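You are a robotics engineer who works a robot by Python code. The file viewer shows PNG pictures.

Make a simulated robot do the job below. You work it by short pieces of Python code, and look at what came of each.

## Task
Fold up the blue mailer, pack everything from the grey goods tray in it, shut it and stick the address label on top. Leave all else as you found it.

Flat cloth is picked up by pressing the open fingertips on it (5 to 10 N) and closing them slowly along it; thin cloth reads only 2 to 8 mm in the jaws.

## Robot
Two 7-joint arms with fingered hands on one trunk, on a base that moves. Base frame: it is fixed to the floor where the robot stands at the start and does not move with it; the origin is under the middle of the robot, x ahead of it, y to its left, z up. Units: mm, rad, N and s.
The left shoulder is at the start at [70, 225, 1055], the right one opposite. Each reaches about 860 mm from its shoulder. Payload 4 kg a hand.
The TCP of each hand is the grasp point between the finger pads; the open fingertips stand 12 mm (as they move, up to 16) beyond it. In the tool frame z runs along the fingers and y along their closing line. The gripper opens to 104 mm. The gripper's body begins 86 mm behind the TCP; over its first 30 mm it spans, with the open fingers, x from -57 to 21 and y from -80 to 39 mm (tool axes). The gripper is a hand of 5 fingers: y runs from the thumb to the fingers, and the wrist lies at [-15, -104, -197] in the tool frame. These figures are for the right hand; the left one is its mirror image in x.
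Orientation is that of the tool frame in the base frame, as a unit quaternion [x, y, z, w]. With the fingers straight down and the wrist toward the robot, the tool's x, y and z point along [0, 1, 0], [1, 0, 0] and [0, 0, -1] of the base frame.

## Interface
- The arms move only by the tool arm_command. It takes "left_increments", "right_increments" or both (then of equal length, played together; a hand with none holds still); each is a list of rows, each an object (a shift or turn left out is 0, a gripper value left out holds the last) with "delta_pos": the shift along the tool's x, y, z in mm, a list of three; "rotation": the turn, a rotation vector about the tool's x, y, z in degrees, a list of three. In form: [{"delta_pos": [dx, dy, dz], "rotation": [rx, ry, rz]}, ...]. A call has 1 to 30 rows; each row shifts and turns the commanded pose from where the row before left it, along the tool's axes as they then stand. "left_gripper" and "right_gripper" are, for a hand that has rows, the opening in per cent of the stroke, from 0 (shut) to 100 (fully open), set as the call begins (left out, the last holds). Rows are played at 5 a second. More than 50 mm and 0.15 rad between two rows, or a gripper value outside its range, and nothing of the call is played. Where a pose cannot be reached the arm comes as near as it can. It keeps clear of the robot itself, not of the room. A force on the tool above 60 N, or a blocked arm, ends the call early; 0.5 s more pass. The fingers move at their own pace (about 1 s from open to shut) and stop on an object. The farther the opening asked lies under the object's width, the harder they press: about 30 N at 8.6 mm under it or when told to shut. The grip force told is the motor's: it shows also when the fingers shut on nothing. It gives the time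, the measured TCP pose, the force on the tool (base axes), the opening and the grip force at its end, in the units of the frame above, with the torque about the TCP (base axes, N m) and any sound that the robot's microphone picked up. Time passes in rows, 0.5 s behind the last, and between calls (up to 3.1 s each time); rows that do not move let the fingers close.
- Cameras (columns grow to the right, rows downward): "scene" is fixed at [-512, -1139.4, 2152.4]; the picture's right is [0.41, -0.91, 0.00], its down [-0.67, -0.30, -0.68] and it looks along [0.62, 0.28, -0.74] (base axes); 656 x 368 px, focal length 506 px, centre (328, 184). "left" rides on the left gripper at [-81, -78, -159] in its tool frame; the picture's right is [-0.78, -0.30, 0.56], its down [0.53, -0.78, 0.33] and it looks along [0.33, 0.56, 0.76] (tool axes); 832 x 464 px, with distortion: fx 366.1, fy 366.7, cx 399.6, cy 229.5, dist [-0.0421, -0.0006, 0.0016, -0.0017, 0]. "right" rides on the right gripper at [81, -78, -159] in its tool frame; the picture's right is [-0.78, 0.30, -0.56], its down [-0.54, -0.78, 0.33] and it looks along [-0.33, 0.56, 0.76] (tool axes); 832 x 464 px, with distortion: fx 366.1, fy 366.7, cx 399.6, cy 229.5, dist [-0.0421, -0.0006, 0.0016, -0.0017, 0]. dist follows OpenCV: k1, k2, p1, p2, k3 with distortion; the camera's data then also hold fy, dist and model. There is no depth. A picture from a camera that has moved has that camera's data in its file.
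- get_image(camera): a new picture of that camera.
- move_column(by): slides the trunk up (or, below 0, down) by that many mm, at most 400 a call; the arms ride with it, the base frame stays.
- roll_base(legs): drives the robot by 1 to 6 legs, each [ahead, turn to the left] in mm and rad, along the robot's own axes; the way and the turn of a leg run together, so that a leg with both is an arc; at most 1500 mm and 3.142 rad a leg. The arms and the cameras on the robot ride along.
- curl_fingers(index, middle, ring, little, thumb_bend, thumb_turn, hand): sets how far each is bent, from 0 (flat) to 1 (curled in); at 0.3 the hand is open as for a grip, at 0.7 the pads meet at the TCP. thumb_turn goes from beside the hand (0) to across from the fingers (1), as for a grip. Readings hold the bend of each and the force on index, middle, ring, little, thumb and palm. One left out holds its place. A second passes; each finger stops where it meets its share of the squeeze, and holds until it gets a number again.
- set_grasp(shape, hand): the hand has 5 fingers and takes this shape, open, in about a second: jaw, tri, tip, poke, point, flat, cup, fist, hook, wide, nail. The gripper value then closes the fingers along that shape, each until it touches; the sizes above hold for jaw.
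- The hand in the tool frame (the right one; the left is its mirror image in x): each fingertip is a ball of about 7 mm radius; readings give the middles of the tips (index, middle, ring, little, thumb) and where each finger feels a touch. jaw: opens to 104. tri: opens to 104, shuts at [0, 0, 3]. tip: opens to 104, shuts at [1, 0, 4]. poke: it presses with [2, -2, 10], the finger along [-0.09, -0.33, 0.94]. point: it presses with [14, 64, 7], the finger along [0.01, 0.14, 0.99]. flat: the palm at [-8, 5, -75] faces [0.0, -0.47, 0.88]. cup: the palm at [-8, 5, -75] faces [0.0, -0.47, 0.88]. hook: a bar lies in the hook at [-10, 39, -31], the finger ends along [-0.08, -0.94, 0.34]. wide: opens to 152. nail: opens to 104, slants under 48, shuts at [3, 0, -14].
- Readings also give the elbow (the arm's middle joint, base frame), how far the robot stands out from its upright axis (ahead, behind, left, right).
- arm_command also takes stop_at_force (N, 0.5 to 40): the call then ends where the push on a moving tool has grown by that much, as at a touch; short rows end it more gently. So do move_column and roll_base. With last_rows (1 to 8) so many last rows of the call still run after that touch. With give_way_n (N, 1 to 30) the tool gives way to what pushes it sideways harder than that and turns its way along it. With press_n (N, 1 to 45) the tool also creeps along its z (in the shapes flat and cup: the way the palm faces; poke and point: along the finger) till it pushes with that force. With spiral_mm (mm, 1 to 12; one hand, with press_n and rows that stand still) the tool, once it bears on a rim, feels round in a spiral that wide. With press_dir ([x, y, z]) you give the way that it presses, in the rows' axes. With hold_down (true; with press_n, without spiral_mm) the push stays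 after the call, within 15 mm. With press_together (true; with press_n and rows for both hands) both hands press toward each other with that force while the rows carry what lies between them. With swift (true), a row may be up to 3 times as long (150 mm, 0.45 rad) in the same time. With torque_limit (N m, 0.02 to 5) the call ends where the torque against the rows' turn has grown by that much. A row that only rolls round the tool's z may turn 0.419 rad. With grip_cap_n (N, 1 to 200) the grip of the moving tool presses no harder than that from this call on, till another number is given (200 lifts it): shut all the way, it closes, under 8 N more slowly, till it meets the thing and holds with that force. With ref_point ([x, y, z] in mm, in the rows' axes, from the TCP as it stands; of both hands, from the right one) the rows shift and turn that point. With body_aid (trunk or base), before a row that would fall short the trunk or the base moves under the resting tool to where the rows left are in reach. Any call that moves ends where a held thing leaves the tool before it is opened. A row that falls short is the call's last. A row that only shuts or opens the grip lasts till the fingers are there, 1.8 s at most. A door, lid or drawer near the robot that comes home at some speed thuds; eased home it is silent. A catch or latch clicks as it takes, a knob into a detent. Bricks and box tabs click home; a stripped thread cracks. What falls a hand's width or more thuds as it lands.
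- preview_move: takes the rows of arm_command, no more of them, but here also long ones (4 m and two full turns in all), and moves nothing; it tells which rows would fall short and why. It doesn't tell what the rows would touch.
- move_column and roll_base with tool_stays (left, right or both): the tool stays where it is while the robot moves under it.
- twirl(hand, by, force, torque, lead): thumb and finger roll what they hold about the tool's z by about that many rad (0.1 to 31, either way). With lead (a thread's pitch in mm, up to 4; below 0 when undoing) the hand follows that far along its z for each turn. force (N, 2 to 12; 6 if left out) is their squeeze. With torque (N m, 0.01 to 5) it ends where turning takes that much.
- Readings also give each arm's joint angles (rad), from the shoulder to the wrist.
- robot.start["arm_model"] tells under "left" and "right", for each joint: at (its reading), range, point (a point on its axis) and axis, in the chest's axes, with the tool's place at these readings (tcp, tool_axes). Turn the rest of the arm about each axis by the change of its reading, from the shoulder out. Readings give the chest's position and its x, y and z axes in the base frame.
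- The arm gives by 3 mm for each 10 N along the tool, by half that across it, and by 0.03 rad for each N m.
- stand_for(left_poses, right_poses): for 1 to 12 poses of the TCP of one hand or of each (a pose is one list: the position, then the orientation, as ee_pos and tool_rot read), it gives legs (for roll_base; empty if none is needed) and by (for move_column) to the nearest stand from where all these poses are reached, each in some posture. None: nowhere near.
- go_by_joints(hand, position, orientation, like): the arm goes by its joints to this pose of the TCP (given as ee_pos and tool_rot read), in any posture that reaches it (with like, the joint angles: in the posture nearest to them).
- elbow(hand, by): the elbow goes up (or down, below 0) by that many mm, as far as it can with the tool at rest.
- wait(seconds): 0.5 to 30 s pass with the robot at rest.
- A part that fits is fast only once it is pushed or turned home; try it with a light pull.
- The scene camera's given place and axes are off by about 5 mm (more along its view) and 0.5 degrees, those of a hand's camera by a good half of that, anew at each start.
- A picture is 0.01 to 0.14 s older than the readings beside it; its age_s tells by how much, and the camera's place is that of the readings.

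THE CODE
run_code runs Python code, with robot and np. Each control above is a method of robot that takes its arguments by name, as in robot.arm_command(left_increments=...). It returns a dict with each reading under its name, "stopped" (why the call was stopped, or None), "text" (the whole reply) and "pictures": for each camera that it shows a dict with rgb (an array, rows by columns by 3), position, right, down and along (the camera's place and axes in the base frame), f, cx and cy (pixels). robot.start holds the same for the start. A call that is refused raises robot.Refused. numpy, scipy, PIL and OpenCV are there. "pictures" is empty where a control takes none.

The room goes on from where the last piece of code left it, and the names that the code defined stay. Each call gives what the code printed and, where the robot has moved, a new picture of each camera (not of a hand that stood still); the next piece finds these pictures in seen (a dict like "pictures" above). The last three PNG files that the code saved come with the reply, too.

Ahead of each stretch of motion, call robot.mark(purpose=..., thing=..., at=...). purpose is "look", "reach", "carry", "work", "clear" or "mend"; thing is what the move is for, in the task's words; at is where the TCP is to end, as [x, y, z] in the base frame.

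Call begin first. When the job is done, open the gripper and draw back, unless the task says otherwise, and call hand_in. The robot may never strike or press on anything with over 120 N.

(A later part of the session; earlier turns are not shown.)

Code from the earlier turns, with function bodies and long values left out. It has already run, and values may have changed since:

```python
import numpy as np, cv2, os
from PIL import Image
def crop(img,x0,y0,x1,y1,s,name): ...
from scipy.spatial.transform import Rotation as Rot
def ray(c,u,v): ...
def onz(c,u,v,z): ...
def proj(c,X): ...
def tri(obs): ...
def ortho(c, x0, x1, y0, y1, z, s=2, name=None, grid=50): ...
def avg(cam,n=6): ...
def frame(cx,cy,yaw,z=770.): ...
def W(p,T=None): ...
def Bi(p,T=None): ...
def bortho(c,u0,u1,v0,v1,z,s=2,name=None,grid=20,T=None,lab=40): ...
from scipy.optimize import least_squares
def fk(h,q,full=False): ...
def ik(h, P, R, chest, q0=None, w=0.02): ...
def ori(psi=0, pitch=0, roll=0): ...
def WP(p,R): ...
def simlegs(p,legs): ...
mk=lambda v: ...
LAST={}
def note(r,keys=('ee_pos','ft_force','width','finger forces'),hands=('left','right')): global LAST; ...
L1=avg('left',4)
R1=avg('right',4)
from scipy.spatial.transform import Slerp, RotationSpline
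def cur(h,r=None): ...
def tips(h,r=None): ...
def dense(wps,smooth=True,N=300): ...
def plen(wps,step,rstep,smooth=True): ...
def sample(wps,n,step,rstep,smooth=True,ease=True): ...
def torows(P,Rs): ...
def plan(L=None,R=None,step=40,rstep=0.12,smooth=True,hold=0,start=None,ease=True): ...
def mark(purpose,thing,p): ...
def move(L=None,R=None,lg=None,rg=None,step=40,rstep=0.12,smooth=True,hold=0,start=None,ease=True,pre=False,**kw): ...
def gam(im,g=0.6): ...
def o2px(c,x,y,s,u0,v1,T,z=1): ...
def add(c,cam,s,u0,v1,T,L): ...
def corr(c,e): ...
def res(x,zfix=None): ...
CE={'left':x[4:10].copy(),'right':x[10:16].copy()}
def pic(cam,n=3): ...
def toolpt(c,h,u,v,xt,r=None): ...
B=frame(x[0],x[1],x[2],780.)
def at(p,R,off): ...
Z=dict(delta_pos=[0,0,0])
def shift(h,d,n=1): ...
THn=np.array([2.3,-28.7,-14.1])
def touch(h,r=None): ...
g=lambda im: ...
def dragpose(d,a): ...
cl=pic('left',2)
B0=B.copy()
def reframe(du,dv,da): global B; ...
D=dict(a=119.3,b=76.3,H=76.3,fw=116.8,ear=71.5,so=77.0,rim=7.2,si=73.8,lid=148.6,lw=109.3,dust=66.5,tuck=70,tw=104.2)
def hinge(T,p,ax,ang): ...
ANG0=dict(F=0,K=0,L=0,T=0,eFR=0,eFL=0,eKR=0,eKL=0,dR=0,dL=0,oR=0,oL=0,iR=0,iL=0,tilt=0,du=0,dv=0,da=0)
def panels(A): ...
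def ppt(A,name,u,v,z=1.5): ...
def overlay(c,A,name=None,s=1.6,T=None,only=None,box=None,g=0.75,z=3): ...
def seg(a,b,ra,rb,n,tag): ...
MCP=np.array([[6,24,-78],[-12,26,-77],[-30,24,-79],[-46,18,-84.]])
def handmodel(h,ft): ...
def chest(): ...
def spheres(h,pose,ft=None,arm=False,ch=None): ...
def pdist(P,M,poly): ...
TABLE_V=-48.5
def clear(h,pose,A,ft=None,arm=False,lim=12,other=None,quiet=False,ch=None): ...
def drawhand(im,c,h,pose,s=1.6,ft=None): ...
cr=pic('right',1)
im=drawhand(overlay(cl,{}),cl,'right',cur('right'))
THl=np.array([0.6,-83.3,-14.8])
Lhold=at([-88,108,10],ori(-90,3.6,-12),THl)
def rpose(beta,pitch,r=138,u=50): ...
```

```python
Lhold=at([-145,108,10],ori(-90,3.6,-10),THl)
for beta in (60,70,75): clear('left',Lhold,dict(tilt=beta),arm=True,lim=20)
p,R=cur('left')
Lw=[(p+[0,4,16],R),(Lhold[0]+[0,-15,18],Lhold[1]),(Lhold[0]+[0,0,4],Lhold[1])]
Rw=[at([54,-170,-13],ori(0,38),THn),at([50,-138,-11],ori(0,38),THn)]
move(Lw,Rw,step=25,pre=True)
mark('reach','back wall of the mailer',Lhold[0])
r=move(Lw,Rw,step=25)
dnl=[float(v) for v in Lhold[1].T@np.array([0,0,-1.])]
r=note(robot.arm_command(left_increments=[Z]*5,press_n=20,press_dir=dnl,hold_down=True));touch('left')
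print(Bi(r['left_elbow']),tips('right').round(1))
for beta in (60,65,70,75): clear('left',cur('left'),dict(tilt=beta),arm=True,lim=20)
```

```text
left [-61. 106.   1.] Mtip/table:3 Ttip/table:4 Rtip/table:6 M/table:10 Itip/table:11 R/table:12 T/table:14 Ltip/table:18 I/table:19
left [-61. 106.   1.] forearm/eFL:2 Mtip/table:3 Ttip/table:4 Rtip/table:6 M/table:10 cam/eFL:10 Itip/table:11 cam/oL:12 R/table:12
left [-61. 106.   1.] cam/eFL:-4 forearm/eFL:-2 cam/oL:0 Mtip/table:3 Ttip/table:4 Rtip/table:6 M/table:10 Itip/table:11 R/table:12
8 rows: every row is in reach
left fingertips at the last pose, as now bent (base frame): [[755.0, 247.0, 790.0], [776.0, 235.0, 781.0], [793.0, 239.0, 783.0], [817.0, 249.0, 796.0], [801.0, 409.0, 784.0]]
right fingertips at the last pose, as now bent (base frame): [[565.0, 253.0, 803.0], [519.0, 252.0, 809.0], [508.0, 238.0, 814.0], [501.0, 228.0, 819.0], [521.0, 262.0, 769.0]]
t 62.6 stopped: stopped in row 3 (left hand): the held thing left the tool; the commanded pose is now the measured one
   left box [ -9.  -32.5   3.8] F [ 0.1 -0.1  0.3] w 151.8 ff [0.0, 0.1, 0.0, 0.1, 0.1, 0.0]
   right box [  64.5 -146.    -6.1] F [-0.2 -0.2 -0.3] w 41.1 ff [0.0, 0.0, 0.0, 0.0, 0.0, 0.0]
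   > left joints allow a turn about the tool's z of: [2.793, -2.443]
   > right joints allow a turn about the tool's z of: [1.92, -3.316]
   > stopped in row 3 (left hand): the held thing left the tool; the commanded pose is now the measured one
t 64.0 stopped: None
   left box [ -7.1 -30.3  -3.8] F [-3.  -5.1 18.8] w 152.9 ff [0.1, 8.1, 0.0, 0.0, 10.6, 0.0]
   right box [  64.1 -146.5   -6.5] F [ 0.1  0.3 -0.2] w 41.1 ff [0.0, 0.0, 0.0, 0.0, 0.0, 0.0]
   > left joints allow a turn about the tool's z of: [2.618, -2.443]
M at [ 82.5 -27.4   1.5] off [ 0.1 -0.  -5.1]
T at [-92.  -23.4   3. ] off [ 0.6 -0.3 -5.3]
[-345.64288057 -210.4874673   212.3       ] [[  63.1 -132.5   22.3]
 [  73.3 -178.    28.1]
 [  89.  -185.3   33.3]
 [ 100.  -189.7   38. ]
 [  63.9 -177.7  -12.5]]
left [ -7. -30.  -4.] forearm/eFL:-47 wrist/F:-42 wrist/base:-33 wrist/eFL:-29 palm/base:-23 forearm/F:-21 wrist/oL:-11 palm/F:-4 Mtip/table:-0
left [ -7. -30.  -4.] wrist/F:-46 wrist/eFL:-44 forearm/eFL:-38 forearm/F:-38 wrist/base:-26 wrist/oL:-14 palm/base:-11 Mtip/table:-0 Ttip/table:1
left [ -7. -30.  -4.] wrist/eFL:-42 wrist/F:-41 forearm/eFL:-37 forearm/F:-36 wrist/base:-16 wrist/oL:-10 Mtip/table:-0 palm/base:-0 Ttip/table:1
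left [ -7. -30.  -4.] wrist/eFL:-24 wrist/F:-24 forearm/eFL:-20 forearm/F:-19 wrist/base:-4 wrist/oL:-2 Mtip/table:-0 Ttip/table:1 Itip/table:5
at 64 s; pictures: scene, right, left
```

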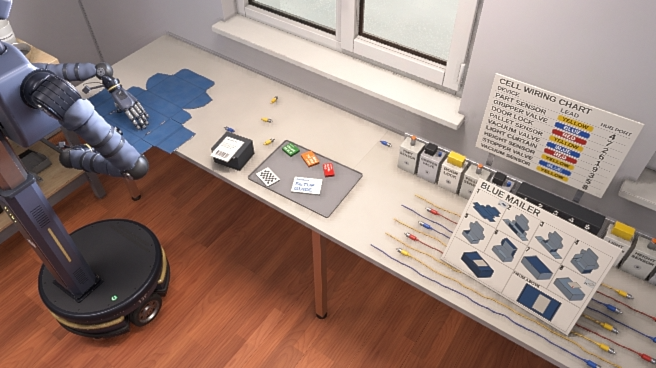

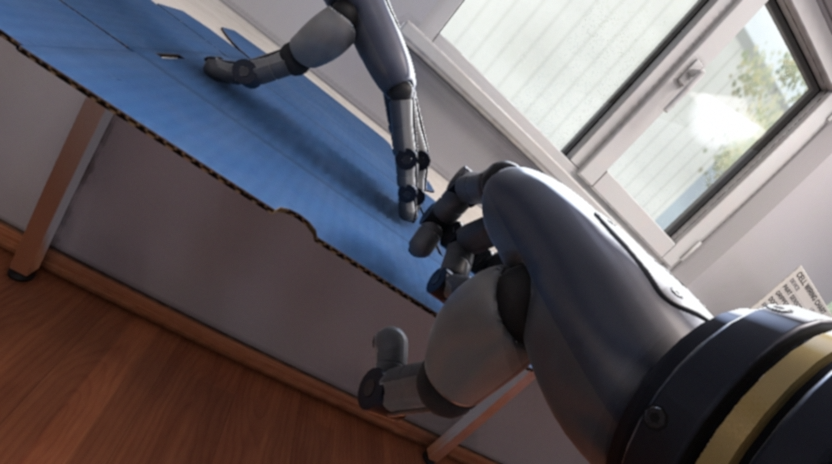

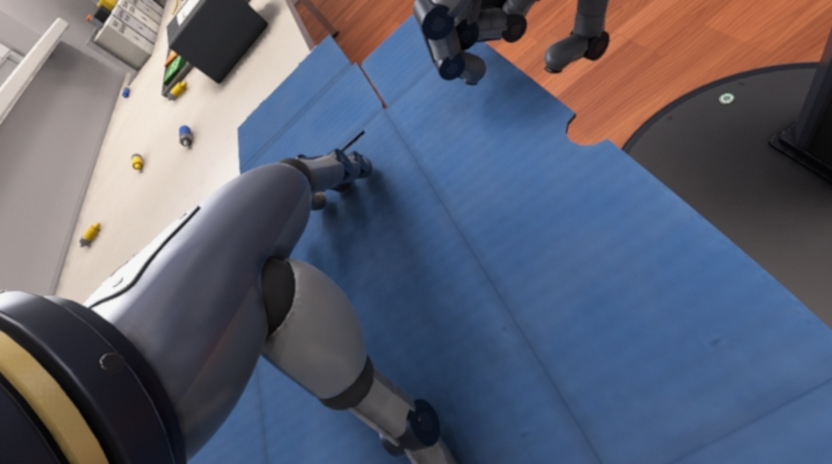

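```python
class Stop(Exception): pass
def move(L=None,R=None,lg=None,rg=None,step=40,rstep=0.12,smooth=True,hold=0,start=None,ease=True,pre=False,ok=False,**kw):
    a=plan(L,R,step,rstep,smooth,hold,start,ease);n=len(list(a.values())[0])
    if pre:
        t=robot.preview_move(**{h:v[:30] for h,v in a.items()})['text'].split('\n');t=[l for l in t if 'fingertips at' not in l]
        print(n,'rows:',t);return 'every row is in reach' in t[0]
    for k in range(0,n,30):
        b={h:v[k:k+30] for h,v in a.items()}
        if k==0:
            if lg is not None: b['left_gripper']=lg
            if rg is not None: b['right_gripper']=rg
        r=note(robot.arm_command(**b,**kw))
        if r['stopped']:
            if ok: break
            raise Stop(r['stopped'])
    return r
def note(r,hands=('left','right')):
    global LAST
    LAST=r
    print('t',r['time'],'stopped:',r['stopped'])
    for h in hands:
        print('  ',h,'box',Bi(r[h+'_ee_pos']).round(1),'F',(np.array(r[h+'_ft_force'])@B[:3,:3]).round(1),'w',r[h+'_width'],'ff',r[h+'_finger forces'])
    for l in r['text'].split('\n'):
        if not (l.startswith(('left_','right_','time','trunk','robot x','stands','chest','stopped','left joints','right joints'))): print('   >',l)
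    return r
def press(h,n,rows=5,d=(0,0,-1),hold=True,**kw):
    dv=[float(v) for v in cur(h)[1].T@np.array(d,float)]
    r=note(robot.arm_command(**{h+'_increments':[Z]*rows},press_n=n,press_dir=dv,**({'hold_down':True} if hold else {}),**kw));touch(h);return r
Lhold=(np.array([-62,106,17.]),ori(-90,0,-10))
p,R=cur('left')
Lw=[(p+[0,4,22],R),(Lhold[0]+[0,-15,14],Lhold[1]),Lhold]
r=move(Lw,Rw,step=25,lg=70)
print(tips('left').round(1),tips('right').round(1))
```

```text
t 66.1 stopped: None
   left box [-64.8 104.6  13.5] F [-3.1 -3.8 12.9] w 105.2 ff [0.1, 12.7, 0.0, 0.1, 0.3, 0.1]
   right box [  52.  -106.4   -4.5] F [-0.8  0.8 -1. ] w 41.1 ff [0.1, 0.1, 0.1, 0.1, 0.0, 0.0]
[[  -7.5   98.    13.1]
 [  -2.9  111.7   11.4]
 [  -3.4  131.1   10.5]
 [  -7.4  150.3   26.8]
 [-125.6  104.7   11.5]] [[  51.3  -92.9   24.5]
 [  61.  -138.5   29.7]
 [  76.6 -146.1   34.7]
 [  87.6 -150.7   39.3]
 [  51.4 -137.6  -10.9]]
at 66 s; pictures: scene, right, left
```

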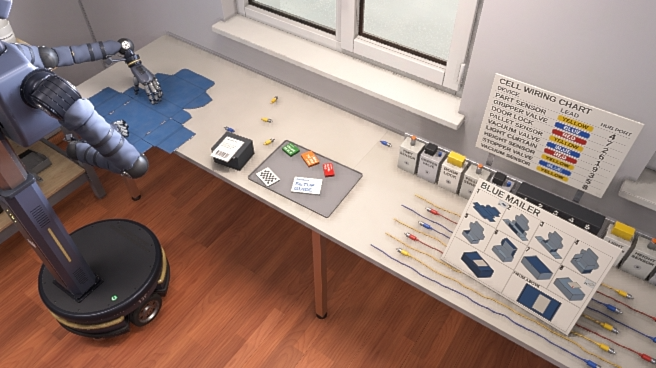

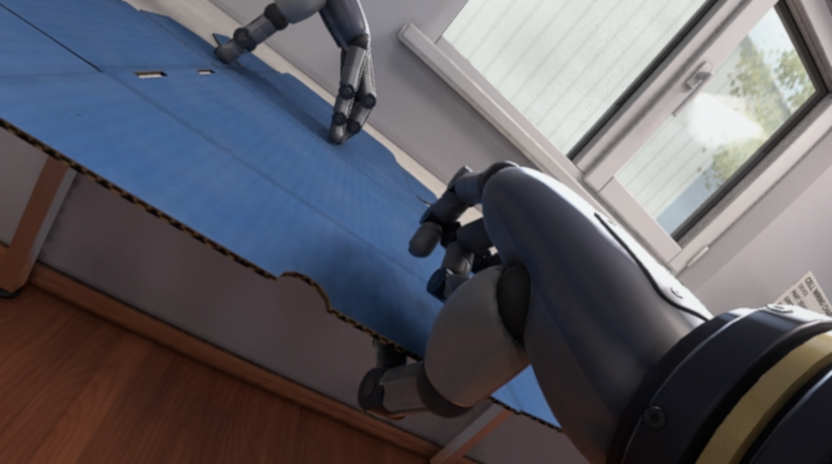

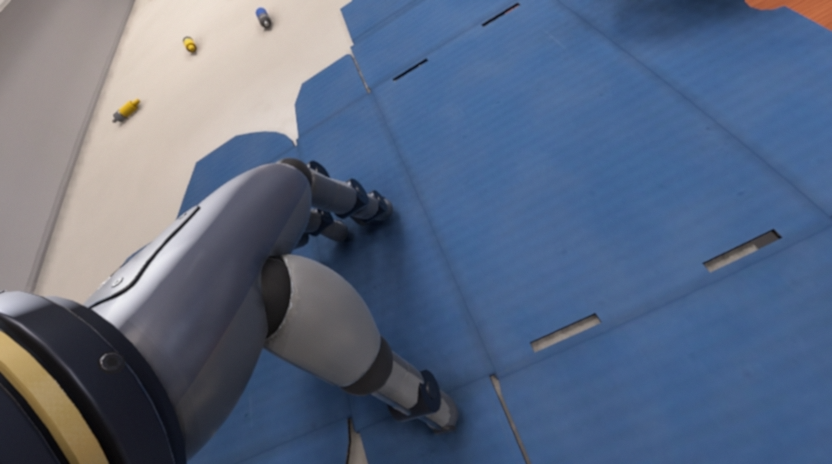

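```python
def cmd(h):
    p,R=cur(h);F=np.array(LAST[h+'_ft_force'])@B[:3,:3];Tq=np.array(LAST[h+'_wrist_torque'])@B[:3,:3]
    if np.linalg.norm(F)<2.5: return p,R
    Ft=R.T@F;return p-R@(Ft*[0.15,0.15,0.28]),Rot.from_rotvec(-0.03*Tq).as_matrix()@R
def plan(L=None,R=None,step=40,rstep=0.12,smooth=True,hold=0,start=None,ease=True):
    paths={h:[(start or {}).get(h) or cmd(h)]+[(np.array(p,float),r) for p,r in w] for h,w in (('left',L),('right',R)) if w}
    n=max(1,int(np.ceil(max(plen(w,step,rstep,smooth)[2][-1] for w in paths.values()))))
    return {h+'_increments':torows(*sample(w,n,step,rstep,smooth,ease))+[dict(delta_pos=[0,0,0])]*hold for h,w in paths.items()}
r=press('left',22,4);print(Bi(r['left_elbow']))
for beta in (60,65,70): clear('left',cur('left'),dict(tilt=beta),arm=True,lim=20)
print(ik('left',*WP(*cur('left')),chest(),LAST['left_joint angles'])[3][3],r['left_elbow'])
arc=lambda bs:[rpose(b,38-b*0.33) for b in bs]
move(R=arc(range(0,71,7)),step=20,pre=True)
mark('work','back wall of the mailer',rpose(25,30)[0])
r=move(R=arc([0,6,12,18,25]),step=18,hold=2);touch('right')
cl=pic('left',1);overlay(cl,dict(tilt=25,K=25),'a.png');
```

```text
t 67.4 stopped: None
   left box [-63.  103.7  13.5] F [-4.7 -6.4 23. ] w 105.2 ff [0.0, 21.7, 0.0, 0.0, 0.9, 0.0]
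   right box [  52.5 -107.1   -2.1] F [-0.  -0.5  0.7] w 41.1 ff [0.0, 0.1, 0.0, 0.1, 0.1, 0.1]
M at [  1.8 115.3   3. ] off [ 3.   3.1 -8.6]
T at [-124.7  103.7    3.3] off [ 0.1 -0.1 -6.6]
[-288.73278677 -127.92548317  254.        ]
left [-63. 104.  14.] Ttip/table:2 Mtip/table:5 Rtip/table:5 Itip/table:7 T/table:11 R/table:13 M/table:14 I/table:15 Itip/base:16
left [-63. 104.  14.] Ttip/table:2 Mtip/table:5 Rtip/table:5 Itip/table:7 T/table:11 R/table:13 M/table:14 I/table:15 Itip/base:15
left [-63. 104.  14.] Ttip/table:2 Mtip/table:5 Rtip/table:5 Itip/table:7 forearm/eFL:10 T/table:11 R/table:13 M/table:14 cam/eFL:14
[ 601.66019242  600.42059191 1049.34919785] [597.2, 593.4, 1034.0]
13 rows: ['every row is in reach']
t 69.5 stopped: None
   left box [-61.5 105.1  13.3] F [-1.9 -4.2 23.2] w 106.4 ff [0.1, 19.7, 0.1, 0.0, 2.8, 0.1]
   right box [ 51.8 -89.6  85.5] F [ 0.   0.8 -1.5] w 42.2 ff [0.1, 0.0, 0.0, 0.0, 1.6, 0.0]
T at [  50.9 -118.7   90.1] off [0.6 3.7 5.7]
at 70 s; pictures: scene, right, a.png
```

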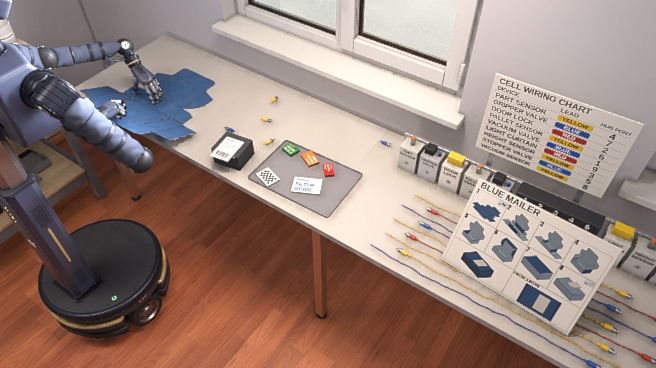

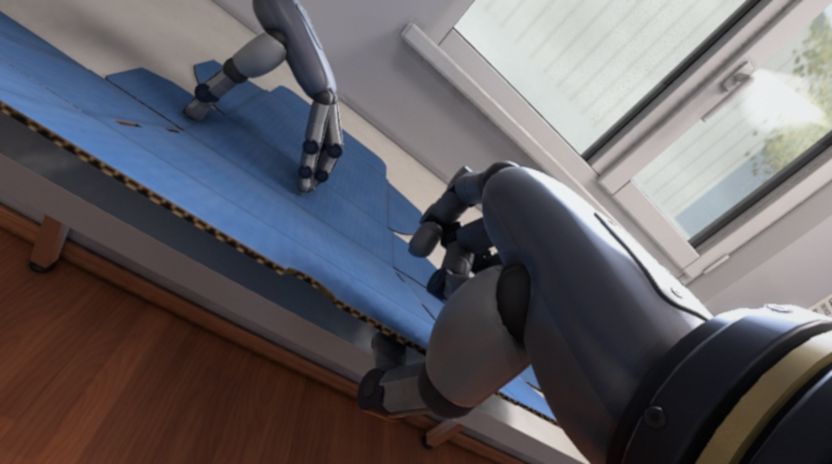

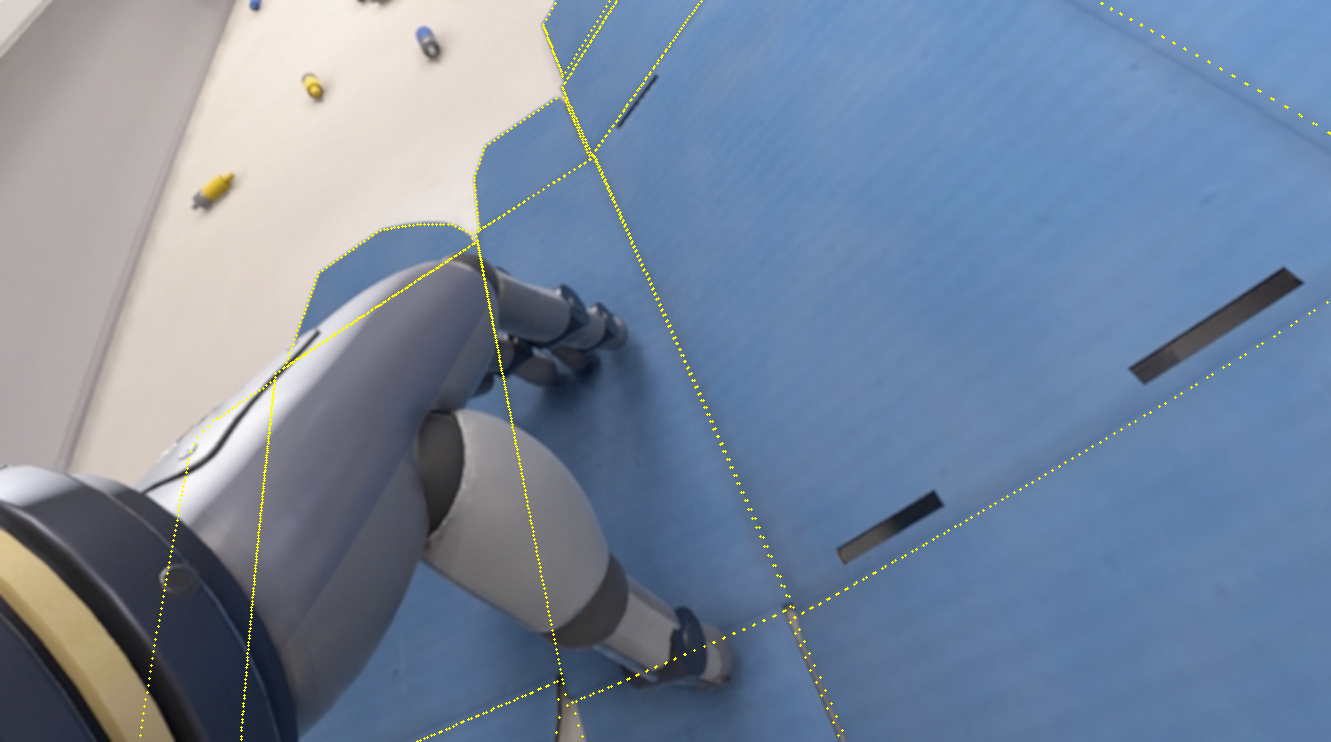

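```python
mark('work','back wall of the mailer',rpose(70,15)[0])
r=move(R=arc([32,40,48]),step=22,hold=1);touch('right')
if r['right_finger forces'][4]<3.2:
    r=move(R=arc([55,62,71]),step=20,hold=2);touch('right')
cl=pic('left',1);overlay(cl,dict(tilt=69,K=69,F=5),'a.png');
cs=pic('scene',3);overlay(cs,dict(tilt=69,K=69,F=5),'b.png',6,box=(60,20,260,170));
```

```text
t 71.8 stopped: None
   left box [-58.7 105.8  13.5] F [-0.4 -4.9 20.7] w 106.0 ff [0.0, 19.6, 0.0, 0.0, 1.1, 0.0]
   right box [ 51.4 -41.3 151. ] F [ 0.7 -0.5 -0.8] w 42.1 ff [0.1, 0.0, 0.0, 0.0, 1.5, 0.0]
T at [ 47.2 -69.7 157.9] off [0.2 4.2 4.3]
t 73.5 stopped: None
   left box [-60.5 107.   13. ] F [-0.7 -4.2 20.5] w 96.8 ff [0.1, 19.1, 0.0, 0.1, 2.0, 0.0]
   right box [ 53.8  31.  194.9] F [-0.2 -0.5 -0.7] w 42.1 ff [0.0, 0.0, 0.0, 0.1, 1.0, 0.0]
T at [ 49.8   5.4 205.1] off [0.4 6.3 3.4]
at 76 s; pictures: scene, right, left, a.png, b.png
```

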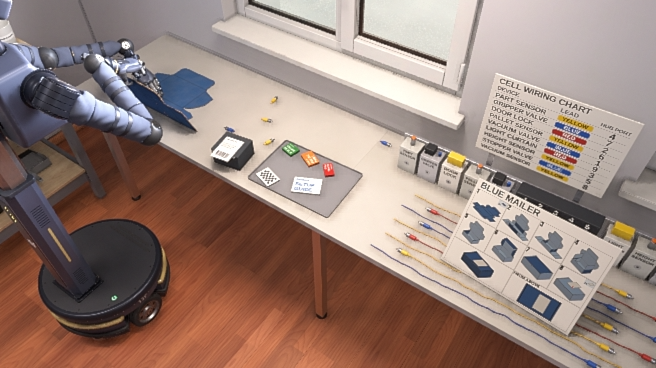

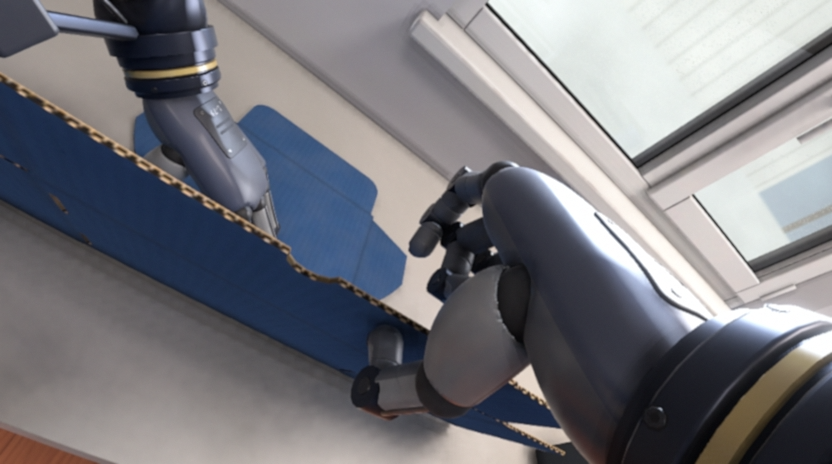

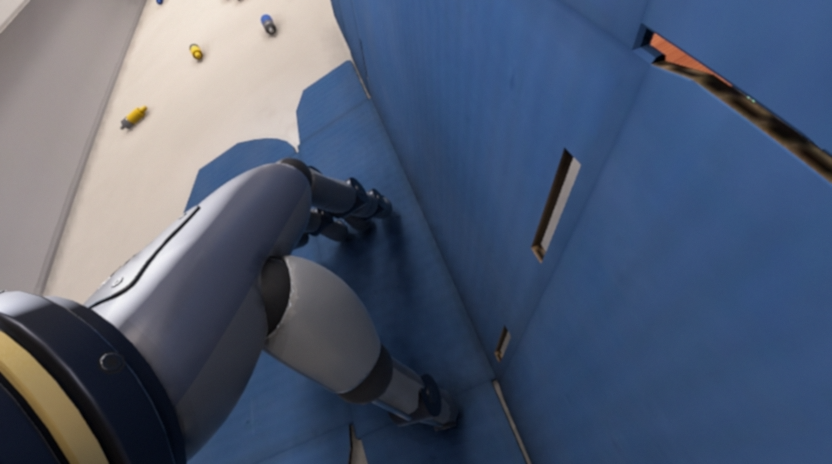

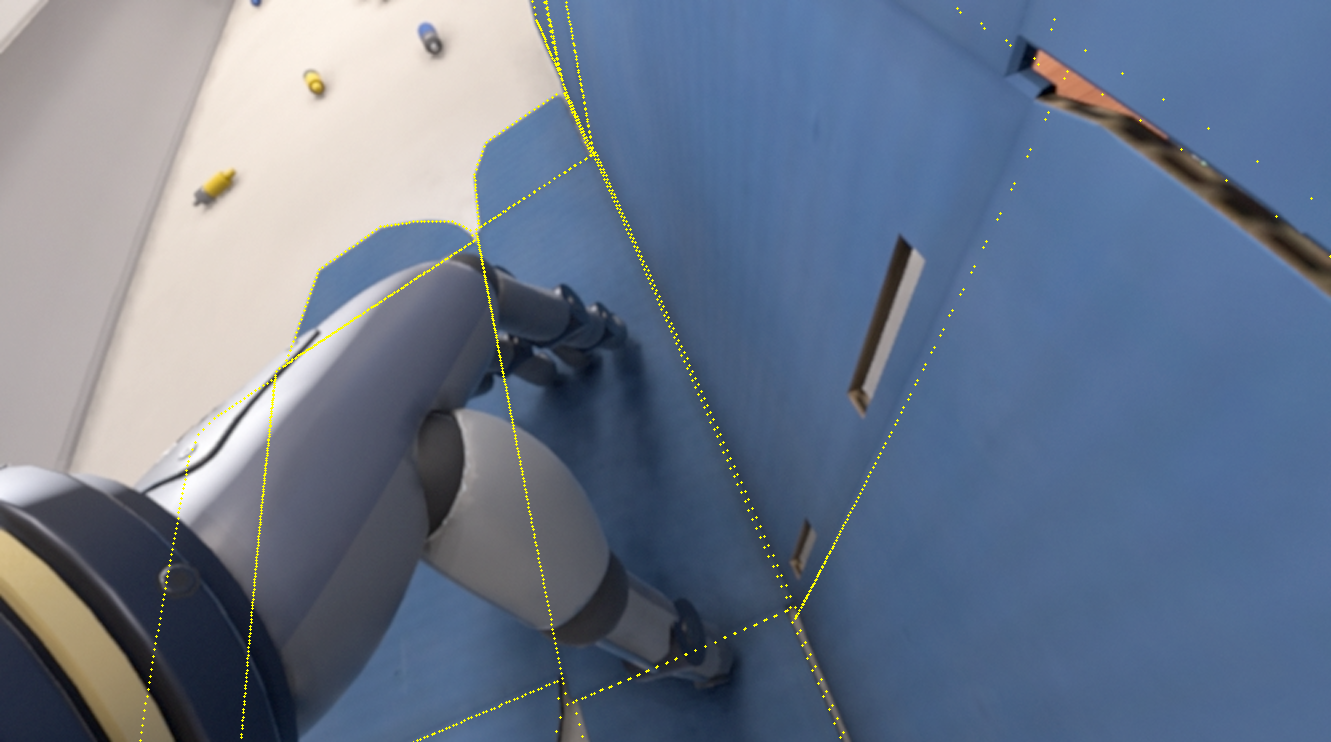

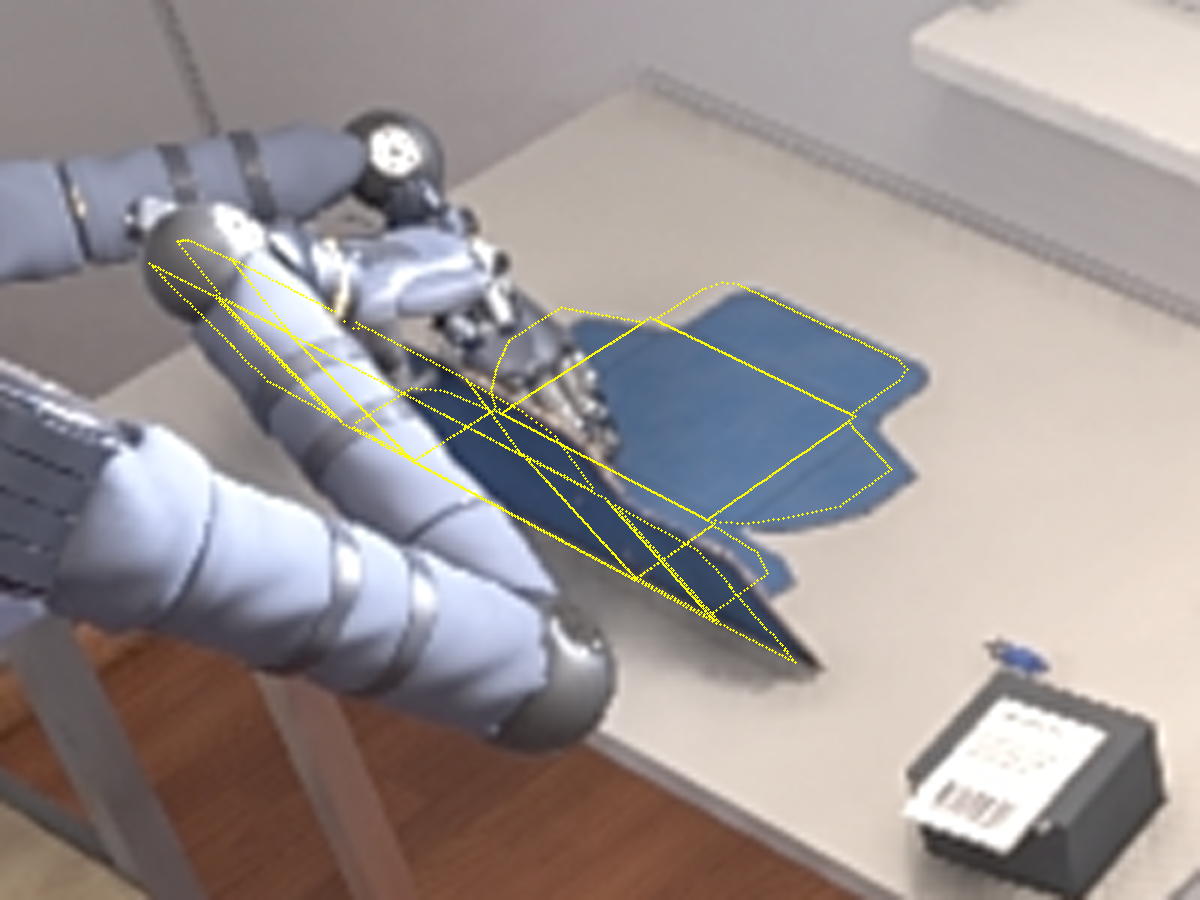

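```python
# scene camera correction from the flat blank's corners
def fitang(obs,A0,free,verbose=True):
    def f(x):
        A={**A0,**dict(zip(free,x))}
        return np.concatenate([proj(c,W(ppt(A,*pt)))[0]-np.array(px) for c,pt,px in obs]+[0.003*(np.array(x)-[A0.get(k,0) for k in free])])
    s=least_squares(f,[A0.get(k,0)+0.01 for k in free]);A={**A0,**dict(zip(free,np.round(s.x,1).tolist()))}
    if verbose: print({k:A[k] for k in free},'res',s.fun[:2*len(obs)].round(1))
    return A
mark('work','back wall of the mailer',rpose(50,21)[0])
r=move(R=arc([64,57,50]),step=20,hold=2);touch('right')
cl=pic('left',1);overlay(cl,dict(tilt=50,K=50,F=0),'a.png');
```

```text
t 77.6 stopped: None
   left box [-61.2 106.2  14.2] F [ 0.2 -3.1 20.4] w 96.9 ff [0.1, 19.2, 0.1, 0.0, 2.0, 0.0]
   right box [ 51.8 -37.1 155.2] F [ 1.  -0.3  0.4] w 41.5 ff [0.0, 0.0, 0.0, 0.0, 0.8, 0.1]
T at [ 51.4 -63.5 162.9] off [0.6 5.6 4.4]
at 78 s; pictures: scene, right, a.png
```

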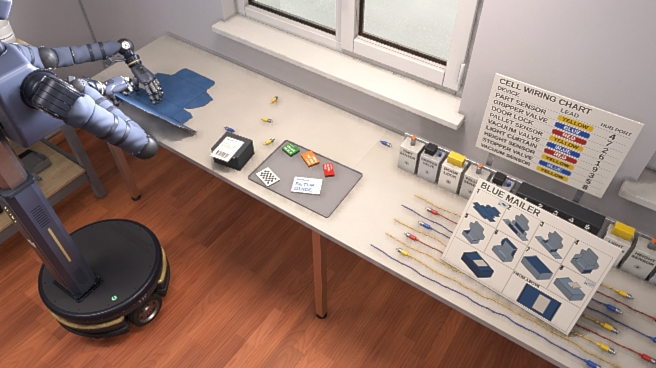

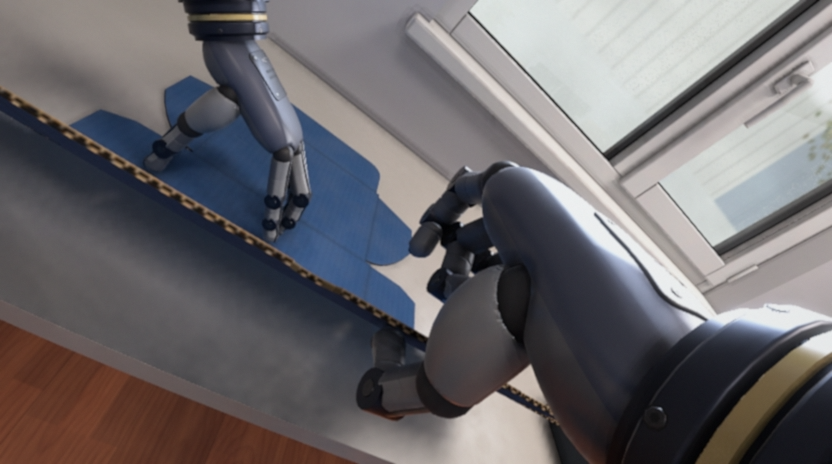

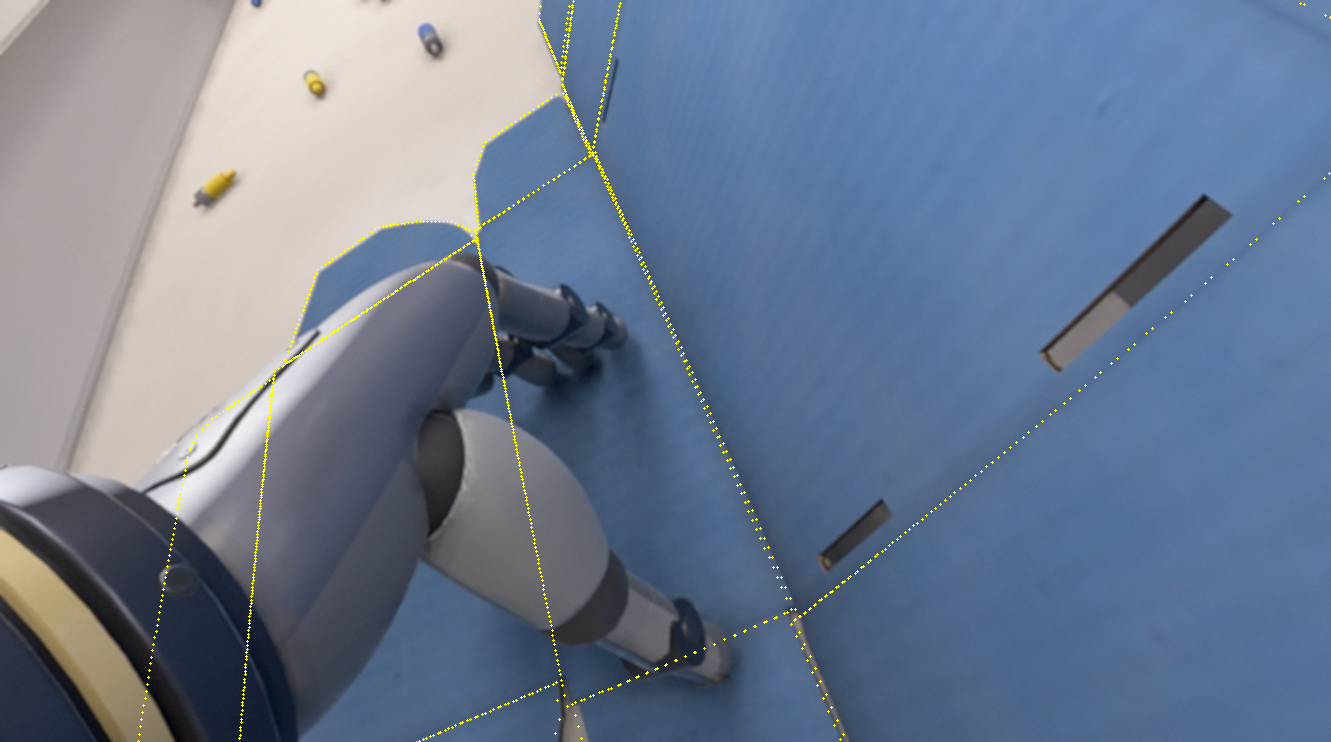

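```python
r=move(R=arc([44,38,32]),step=20,hold=2);touch('right')
cl=pic('left',1);overlay(cl,dict(tilt=32,K=32,F=0),'a.png');
```

```text
t 81.5 stopped: None
   left box [-61.  106.2  14.1] F [ 1.3 -2.2 21.5] w 97.3 ff [0.1, 18.6, 0.0, 0.0, 2.4, 0.0]
   right box [ 51.9 -76.5 108.5] F [-1.1  0.5 -0.3] w 42.1 ff [0.1, 0.0, 0.0, 0.0, 0.1, 0.1]
no touch
at 82 s; pictures: scene, right, a.png
```

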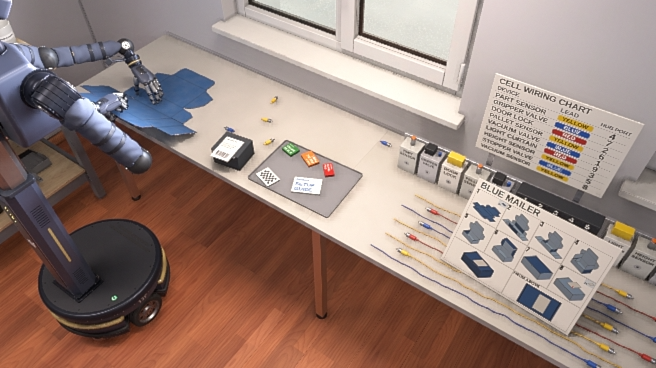

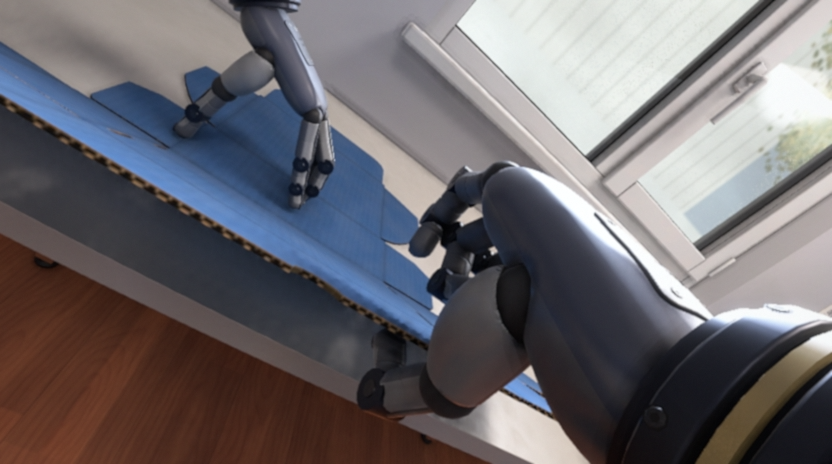

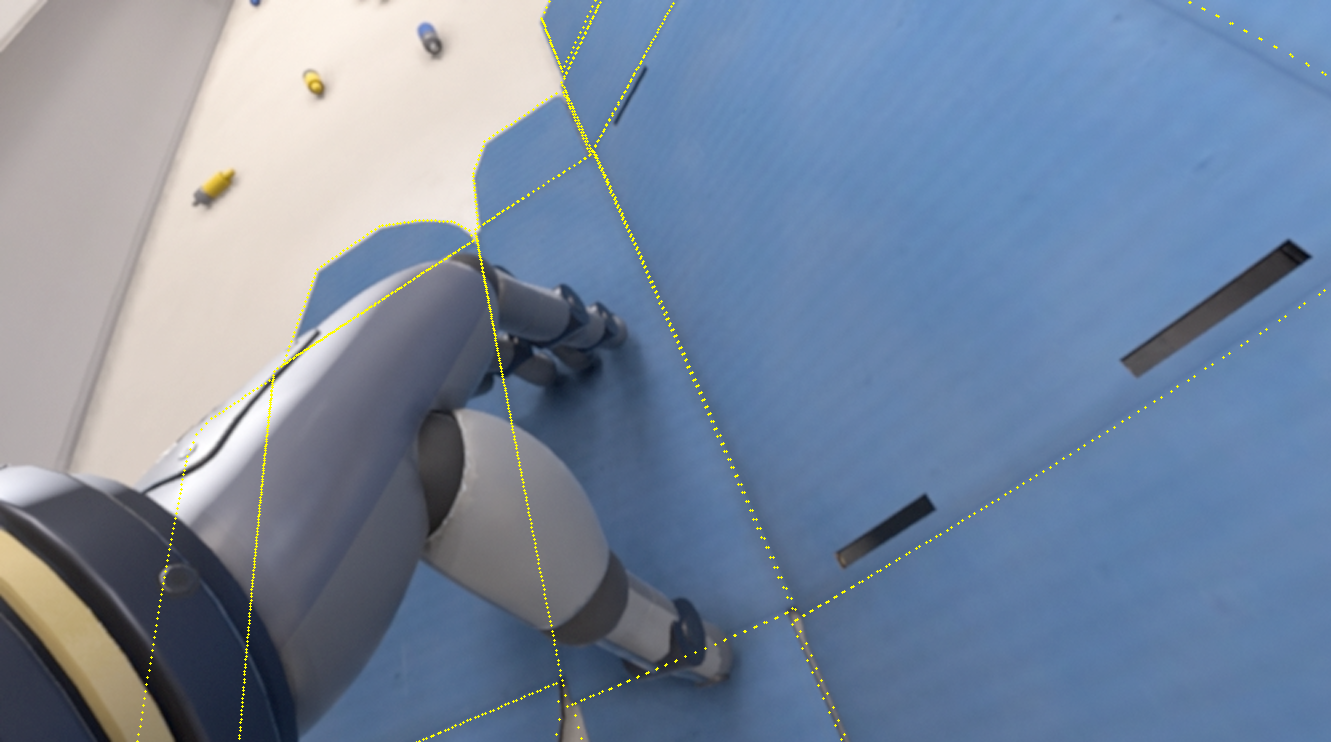

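```python
from scipy.optimize import minimize
def jawtips(h,w):
    t=np.array([[6,7+w/2,4],[-11,7+w/2,4.2],[-27.5,8+w/2,0],[-42,10+w*.45,-11-7*max(0,(w-60)/44)],[0,-8-w/2,3]],float)
    return t*([1,1,1] if h=='right' else [-1,1,1])
def pdist(P,M,poly):
    Q=(P-M[:3,3])@M[:3,:3];A_=np.array(poly,float);B_=np.roll(A_,-1,0);E=B_-A_;q=Q[:,None,:2]
    t=np.clip(((q-A_)*E).sum(2)/(E*E).sum(1),0,1);d2=np.linalg.norm(q-(A_+t[...,None]*E),axis=2).min(1)
    y=q[...,1];cr_=((A_[:,1]>y)!=(B_[:,1]>y))&(q[...,0]<E[:,0]*(y-A_[:,1])/np.where(E[:,1]==0,1e-9,E[:,1])+A_[:,0])
    d2[cr_.sum(1)%2==1]=0
    return np.hypot(d2,Q[:,2]-1.5)-1.5
def shoulder(h,ch=None):
    c=ch or chest();return Bi(np.array(c[:3])+Rot.from_euler('z',c[3]).as_matrix()@[70,225 if h=='left' else -225,0])
def wrist(h,pose): return pose[0]+pose[1]@np.array([-15 if h=='right' else 15,-104,-197])
def penalty(h,pose,PN,HM,marg=8,skip=(),other=None,ch=None,rmax=615):
    P=HM[0]@pose[1].T+pose[0];r=HM[1];m=np.array([-0.5 if t in skip else (3 if t.endswith('tip') else (marg if len(t)==1 else marg+4)) for t in HM[2]])
    out=[]
    for M,poly in PN: out.append(np.maximum(0,m-(pdist(P,M,poly)-r)))
    out.append(np.maximum(0,m-(np.where(P[:,1]>TABLE_V,P[:,2],np.hypot(np.maximum(P[:,2],0),TABLE_V-P[:,1]))-r)))
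    if other is not None: out.append(np.maximum(0,25-((np.linalg.norm(P[:,None]-other[0],axis=2)-other[1]).min(1)-r)))
    d=np.linalg.norm(wrist(h,pose)-shoulder(h,ch));out.append([max(0,d-rmax),max(0,240-d)])
    return np.concatenate(out)
# left hold under the leaning lid
ftl=jawtips('left',10);HML=handmodel('left',ftl)
PN=[v for A in (dict(K=127,L=5),dict(K=110,L=8)) for k,v in panels(A).items()]
def lowest(ft,R): return ft[np.argmin((ft@R.T)[:,2])]
for vh in (15,0,-15):
  for psi0 in (-20,-60,-90):
    def pose_(x):
        R=ori(*x);return at([-35,vh,10.5],R,lowest(ftl,R))
    s=least_squares(lambda x:np.r_[penalty('left',pose_(x),PN,HML,skip=('Ttip','Itip','Mtip','Rtip','Ltip')),0.03*(x-[psi0,0,0])],[psi0,20*np.cos(np.radians(psi0)),-30*np.sin(np.radians(psi0))],diff_step=1e-3)
    print(vh,s.x.round(),round(s.cost,1),end=' ');clear('left',pose_(s.x),dict(K=127,L=5),ftl,arm=True)
```

```text
15 [-41.  33.  26.] 3287.1 left [-26.  19.  19.] palm/L:-14 R/L:-10 M/L:-10 R/K:-7 M/K:-5 Ltip/K:-3 Rtip/K:-3 L/K:-2 L/L:-2
15 [-47.  29.  31.] 3166.6 left [-25.  18.  18.] palm/L:-15 R/L:-12 R/K:-9 M/L:-6 Ltip/K:-3 L/L:-2 L/K:-2 Rtip/K:-2 M/K:-1
15 [-106.    0.   35.] 11052.4 left [-46.  21.  17.] wrist/dL:-32 wrist/L:-28 palm/L:-20 palm/dL:-15 R/L:-11 forearm/dL:-10 L/K:-6 Ltip/K:-5 L/L:-4
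0 [-34.  26.  10.] 4364.7 left [-28.   8.  19.] palm/L:-18 M/L:-11 L/K:-9 R/K:-7 R/L:-7 L/L:-5 M/K:-5 I/L:-3 Ltip/K:-1
0 [-100.    5.   55.] 19.8 left [-47.   3.  17.] Itip/base:0 Itip/table:4 I/base:4 Ttip/base:4 Ltip/L:6 L/L:7 I/table:7 T/base:7 Ttip/table:7
0 [-102.    0.   54.] 21.7 left [-47.   3.  18.] Itip/base:0 Itip/table:4 I/base:4 Ttip/base:5 Ltip/L:6 L/L:7 I/table:7 Ltip/K:8 Ttip/table:8
-15 [-72.   5.  47.] 12.9 left [-47. -17.  17.] Itip/base:0 Itip/table:4 Ttip/base:4 I/base:5 Ttip/table:7 T/base:7 I/table:8 T/table:10 L/L:11
-15 [-81.   5.  47.] 11.6 left [-47. -15.  17.] Itip/base:0 Itip/table:3 Ttip/base:4 I/base:5 Ttip/table:7 T/base:7 I/table:8 T/table:10 L/L:11
-15 [-94.  -0.  47.] 13.2 left [-47. -13.  18.] Itip/base:0 Itip/table:4 I/base:5 Ttip/base:5 I/table:8 Ttip/table:8 T/base:9 L/L:12 palm/L:12
at 82 s; pictures: none, as the robot has not moved
```

```python
for a in ((-35,33,20),(-45,30,28),(-25,36,10),(-60,20,38)):
    R=ori(*a);ps=at([-10,-14,10.5],R,lowest(ftl,R));print(a,end=' ');clear('left',ps,dict(K=127,L=5),ftl,arm=True,lim=16)
def rx(a): return Rot.from_euler('x',a,degrees=True).as_matrix()
def ry(a): return Rot.from_euler('y',a,degrees=True).as_matrix()
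def rz(a): return Rot.from_euler('z',a,degrees=True).as_matrix()
RC=np.array([[0,0,-1],[1,0,0],[0,-1,0.]])  # panel frame: tool x=up the panel(+v), y=behind(-z), z=-u
print(np.linalg.det(RC))
Lhold=at([-10,-14,10.5],ori(-40,32,24),ftl[4]);LS=spheres('left',Lhold,ftl)
def clamp(K,x,ft):
    uc,rc,dl,gm,lag=x;A=dict(K=K);M=panels(A)['K'][0]
    R=M[:3,:3]@rx(lag)@rz(gm)@RC@rx(dl)
    return at((M@[uc,76.3+rc,-8.5,1])[:3],R,ft[1])
for w in (60,85):
    ft=jawtips('right',w);HM=handmodel('right',ft);x=np.array([110,140,20,5,0.]);print('w',w)
    for K in (28,45,60,75,90,105,124):
        PN=list(panels(dict(K=K,L=3)).values());xp=x.copy()
        s=least_squares(lambda x:np.r_[penalty('right',clamp(K,x,ft),PN,HM,6,skip=('Itip','Mtip','Rtip'),other=LS),max(0,x[0]-106)*0.5,max(0,x[1]-66)*(0.03 if K<70 else 0.2),max(0,55-x[1]),0.05*(x-xp)],x,diff_step=1e-3)
        x=s.x;print(K,x.round(),round(s.cost,1),end=' ');clear('right',clamp(K,x,ft),dict(K=K,L=3),ft,arm=True,lim=6)
```

```text
(-35, 33, 20) left [-2. -8. 20.] palm/L:-6 R/L:-4 L/L:-4 Ttip/base:0 T/base:2 Ttip/table:3 M/L:4 T/table:5 L/K:8
(-45, 30, 28) left [ -0. -10.  19.] palm/L:-4 L/L:-3 Ttip/base:-0 R/L:1 T/base:2 Ttip/table:3 T/table:5 Itip/base:8 L/K:9
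(-25, 36, 10) left [-5. -7. 20.] R/L:-6 palm/L:-3 M/L:-1 L/L:-1 Ttip/base:0 T/base:1 Ttip/table:3 T/table:4 R/K:9
(-60, 20, 38) left [  2. -12.  16.] Ttip/base:0 palm/L:1 L/L:1 T/base:3 Itip/base:3 Ttip/table:3 T/table:6 Itip/table:6 I/base:9
1.0
w 60
28 [106. 120.  15.   2.   1.] 1.9 right [119. 180.  85.] Mtip/L:4 Mtip/dR:4 Itip/L:4 Itip/dR:5 Rtip/dR:5 Rtip/L:5
45 [106. 106.  15.   2.   1.] 1.0 right [119. 141. 101.] Mtip/L:3 Mtip/dR:3 Itip/L:4 Itip/dR:4 Rtip/dR:5 Rtip/L:5
60 [106.  97.  17.   5.   2.] 0.5 right [120. 109. 107.] Mtip/L:3 Itip/L:3 Mtip/dR:3 Itip/dR:4 Rtip/dR:4 Rtip/L:5 Rtip/K:5
75 [106.  68.  21.   6.   3.] 1.1 right [122.  74.  84.] Itip/L:1 Mtip/K:1 Itip/dR:2 Itip/K:4 Mtip/L:5 Rtip/K:5 Rtip/eKR:6
90 [106.  66.  21.   6.   3.] 0.0 right [122.  53.  79.] Itip/L:1 Mtip/K:1 Itip/dR:2 Itip/K:3 Rtip/K:5 Mtip/L:6 Rtip/eKR:6
105 [106.  66.  21.   6.   3.] 0.0 right [122.  34.  70.] Itip/L:1 Mtip/K:1 Itip/dR:2 Itip/K:3 Rtip/K:5 Rtip/eKR:6 Mtip/L:6
124 [106.  66.  21.  10.   0.] 0.0 right [121.  13.  55.] Mtip/K:2 Itip/L:2 Itip/K:3 Itip/dR:4 Rtip/K:4 Rtip/eKR:5 Mtip/L:6
w 85
28 [106. 120.  18.   2.   0.] 1.9 right [125. 175.  95.] Mtip/L:4 Mtip/dR:4 Itip/L:5 Itip/dR:5 Rtip/dR:5 Rtip/L:5
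45 [106. 106.  18.   3.   1.] 1.0 right [125. 134. 110.] Mtip/L:3 Mtip/dR:4 Itip/L:4 Itip/dR:4 Rtip/dR:5 Rtip/L:5 L/eKR:6
60 [106.  97.  20.   6.   1.] 0.6 right [126. 100. 114.] Mtip/L:3 Mtip/dR:3 Itip/L:3 Itip/dR:4 Rtip/dR:5 Rtip/L:5 Rtip/K:5
75 [106.  68.  26.   8.   3.] 1.2 right [130.  65.  87.] Itip/L:1 Mtip/K:1 Itip/dR:3 Itip/K:4 Mtip/L:5 Rtip/K:5
90 [106.  66.  26.   8.   3.] 0.0 right [130.  43.  80.] Itip/L:1 Mtip/K:1 Itip/dR:3 Itip/K:3 Rtip/K:5 Mtip/L:6
105 [106.  66.  26.   8.   3.] 0.0 right [130.  24.  68.] Itip/L:1 Mtip/K:1 Itip/dR:3 Itip/K:3 Rtip/K:5 Mtip/L:6
124 [106.  66.  27.   9.   3.] 0.0 right [130.   5.  48.] Itip/L:1 Mtip/K:2 Itip/dR:3 Itip/K:3 Rtip/K:5 Mtip/L:6 Rtip/eKR:6
at 82 s; pictures: none, as the robot has not moved
```

```python
def check(L=None,R=None,A=None,ftL=None,ftR=None,n=10,lim=8,start=None,arm=False):
    S={h:sample([(start or {}).get(h) or cur(h)]+[(np.array(p,float),r) for p,r in w],n,40,0.12) for h,w in (('left',L),('right',R)) if w}
    for i in range(1,n+1):
        Ai=A(i/n) if callable(A) else A
        ps={h:((S[h][0][i],S[h][1][i]) if h in S else ((start or {}).get(h) or cur(h))) for h in('left','right')};ft={'left':ftL,'right':ftR}
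        for h in S:
            o='left' if h=='right' else 'right'
            res=clear(h,ps[h],Ai,ft[h],arm=arm,lim=lim,other=spheres(o,ps[o],ft[o]),quiet=True)
            if res: print(i,h,ps[h][0].round(),' '.join('%s/%s:%.0f'%(a,b,d) for (a,b),d in sorted(res.items(),key=lambda x:x[1])[:6]))
def tilted(pose,t,up=0):
    M=panels(dict(tilt=t))['base'][0];return (M@np.r_[pose[0]+[0,0,up],1])[:3],M[:3,:3]@pose[1]
ftl=jawtips('left',8);ftr=jawtips('right',66)
Lhold=at([-12,-19,10.5],ori(-62,18,41),ftl[4]);clear('left',Lhold,dict(K=127,L=5),ftl,arm=True)
p,R=cur('left');pr,Rr=cur('right')
Lw=[(p+[0,0,25],R),(np.array([-35,55,70.]),ori(-75,12,0)),tilted(Lhold,33,14)]
Rw=[(pr+[4,-28,12],Rr),(pr+[40,-50,50],ori(10,25)),([210,-50,190],ori(25,25,25))]
check(Lw,Rw,dict(tilt=32,K=32),ftL=jawtips('left',40));move(Lw,Rw,step=30,pre=True)
c0=clamp(29,[106,135,16,2,1],ftr);pre=(c0[0]+[88,2,-2],c0[1])
Lw2=[tilted(Lhold,t,u) for t,u in((28,2),(18,0),(9,0),(0,2))]
Rw2=[([270,70,170],Slerp([0,1],Rot.from_matrix([Rw[-1][1],c0[1]]))(0.55).as_matrix()),pre]
print('2nd');check(Lw2,Rw2,lambda t:dict(tilt=32*(1-t),K=32),ftl,ftr,start={'left':Lw[-1],'right':(np.array(Rw[-1][0],float),Rw[-1][1])},arm=True)
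for K in (24,29,34):clear('right',pre,dict(K=K),ftr,lim=20)
```

```text
left [ -1. -18.  15.] Ttip/base:0 Itip/base:1 T/base:3 Ttip/table:3 Itip/table:4 T/table:6 I/base:7 palm/L:8 L/L:9
1 right [ 54. -96. 115.] Ttip/F:4
9 rows: ["right hand would fall short: row 1, 2, 3, 4, 5, 6, 7, 8 (row 1: the arm would meet the robot's body; short by 7.0 mm and 0.0 rad; another posture of the arm reaches the last pose; with body_aid the robot looks for a place from which the rows are in reach)"]
2nd
2 left [-1. -0. 58.] Ttip/base:4 Itip/base:5 T/base:7
3 left [-1. -4. 52.] Ttip/base:2 Itip/base:4 T/base:5
4 left [-1. -7. 47.] Ttip/base:2 Itip/base:3 T/base:5
5 left [ -1. -10.  42.] Ttip/base:1 Itip/base:2 T/base:4 I/base:8
6 left [ -1. -13.  36.] Ttip/base:-0 Itip/base:1 T/base:2 I/base:7
7 left [ -1. -15.  30.] Ttip/base:-1 Itip/base:0 T/base:2 I/base:6
8 left [ -1. -16.  25.] Ttip/base:-1 Itip/base:1 T/base:2 I/base:6
9 left [ -1. -17.  21.] Ttip/base:0 Itip/base:1 T/base:3 I/base:7
10 left [ -1. -18.  17.] Ttip/base:2 Itip/base:3 T/base:5 Ttip/table:5 Itip/table:6 T/table:8
right [209. 193.  94.] Itip/dR:9 Mtip/dR:11 I/dR:16 M/dR:18 R/table:18
right [209. 193.  94.] Itip/dR:13 Mtip/dR:15 R/table:18
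right [209. 193.  94.] R/table:18
at 84 s; pictures: scene
```

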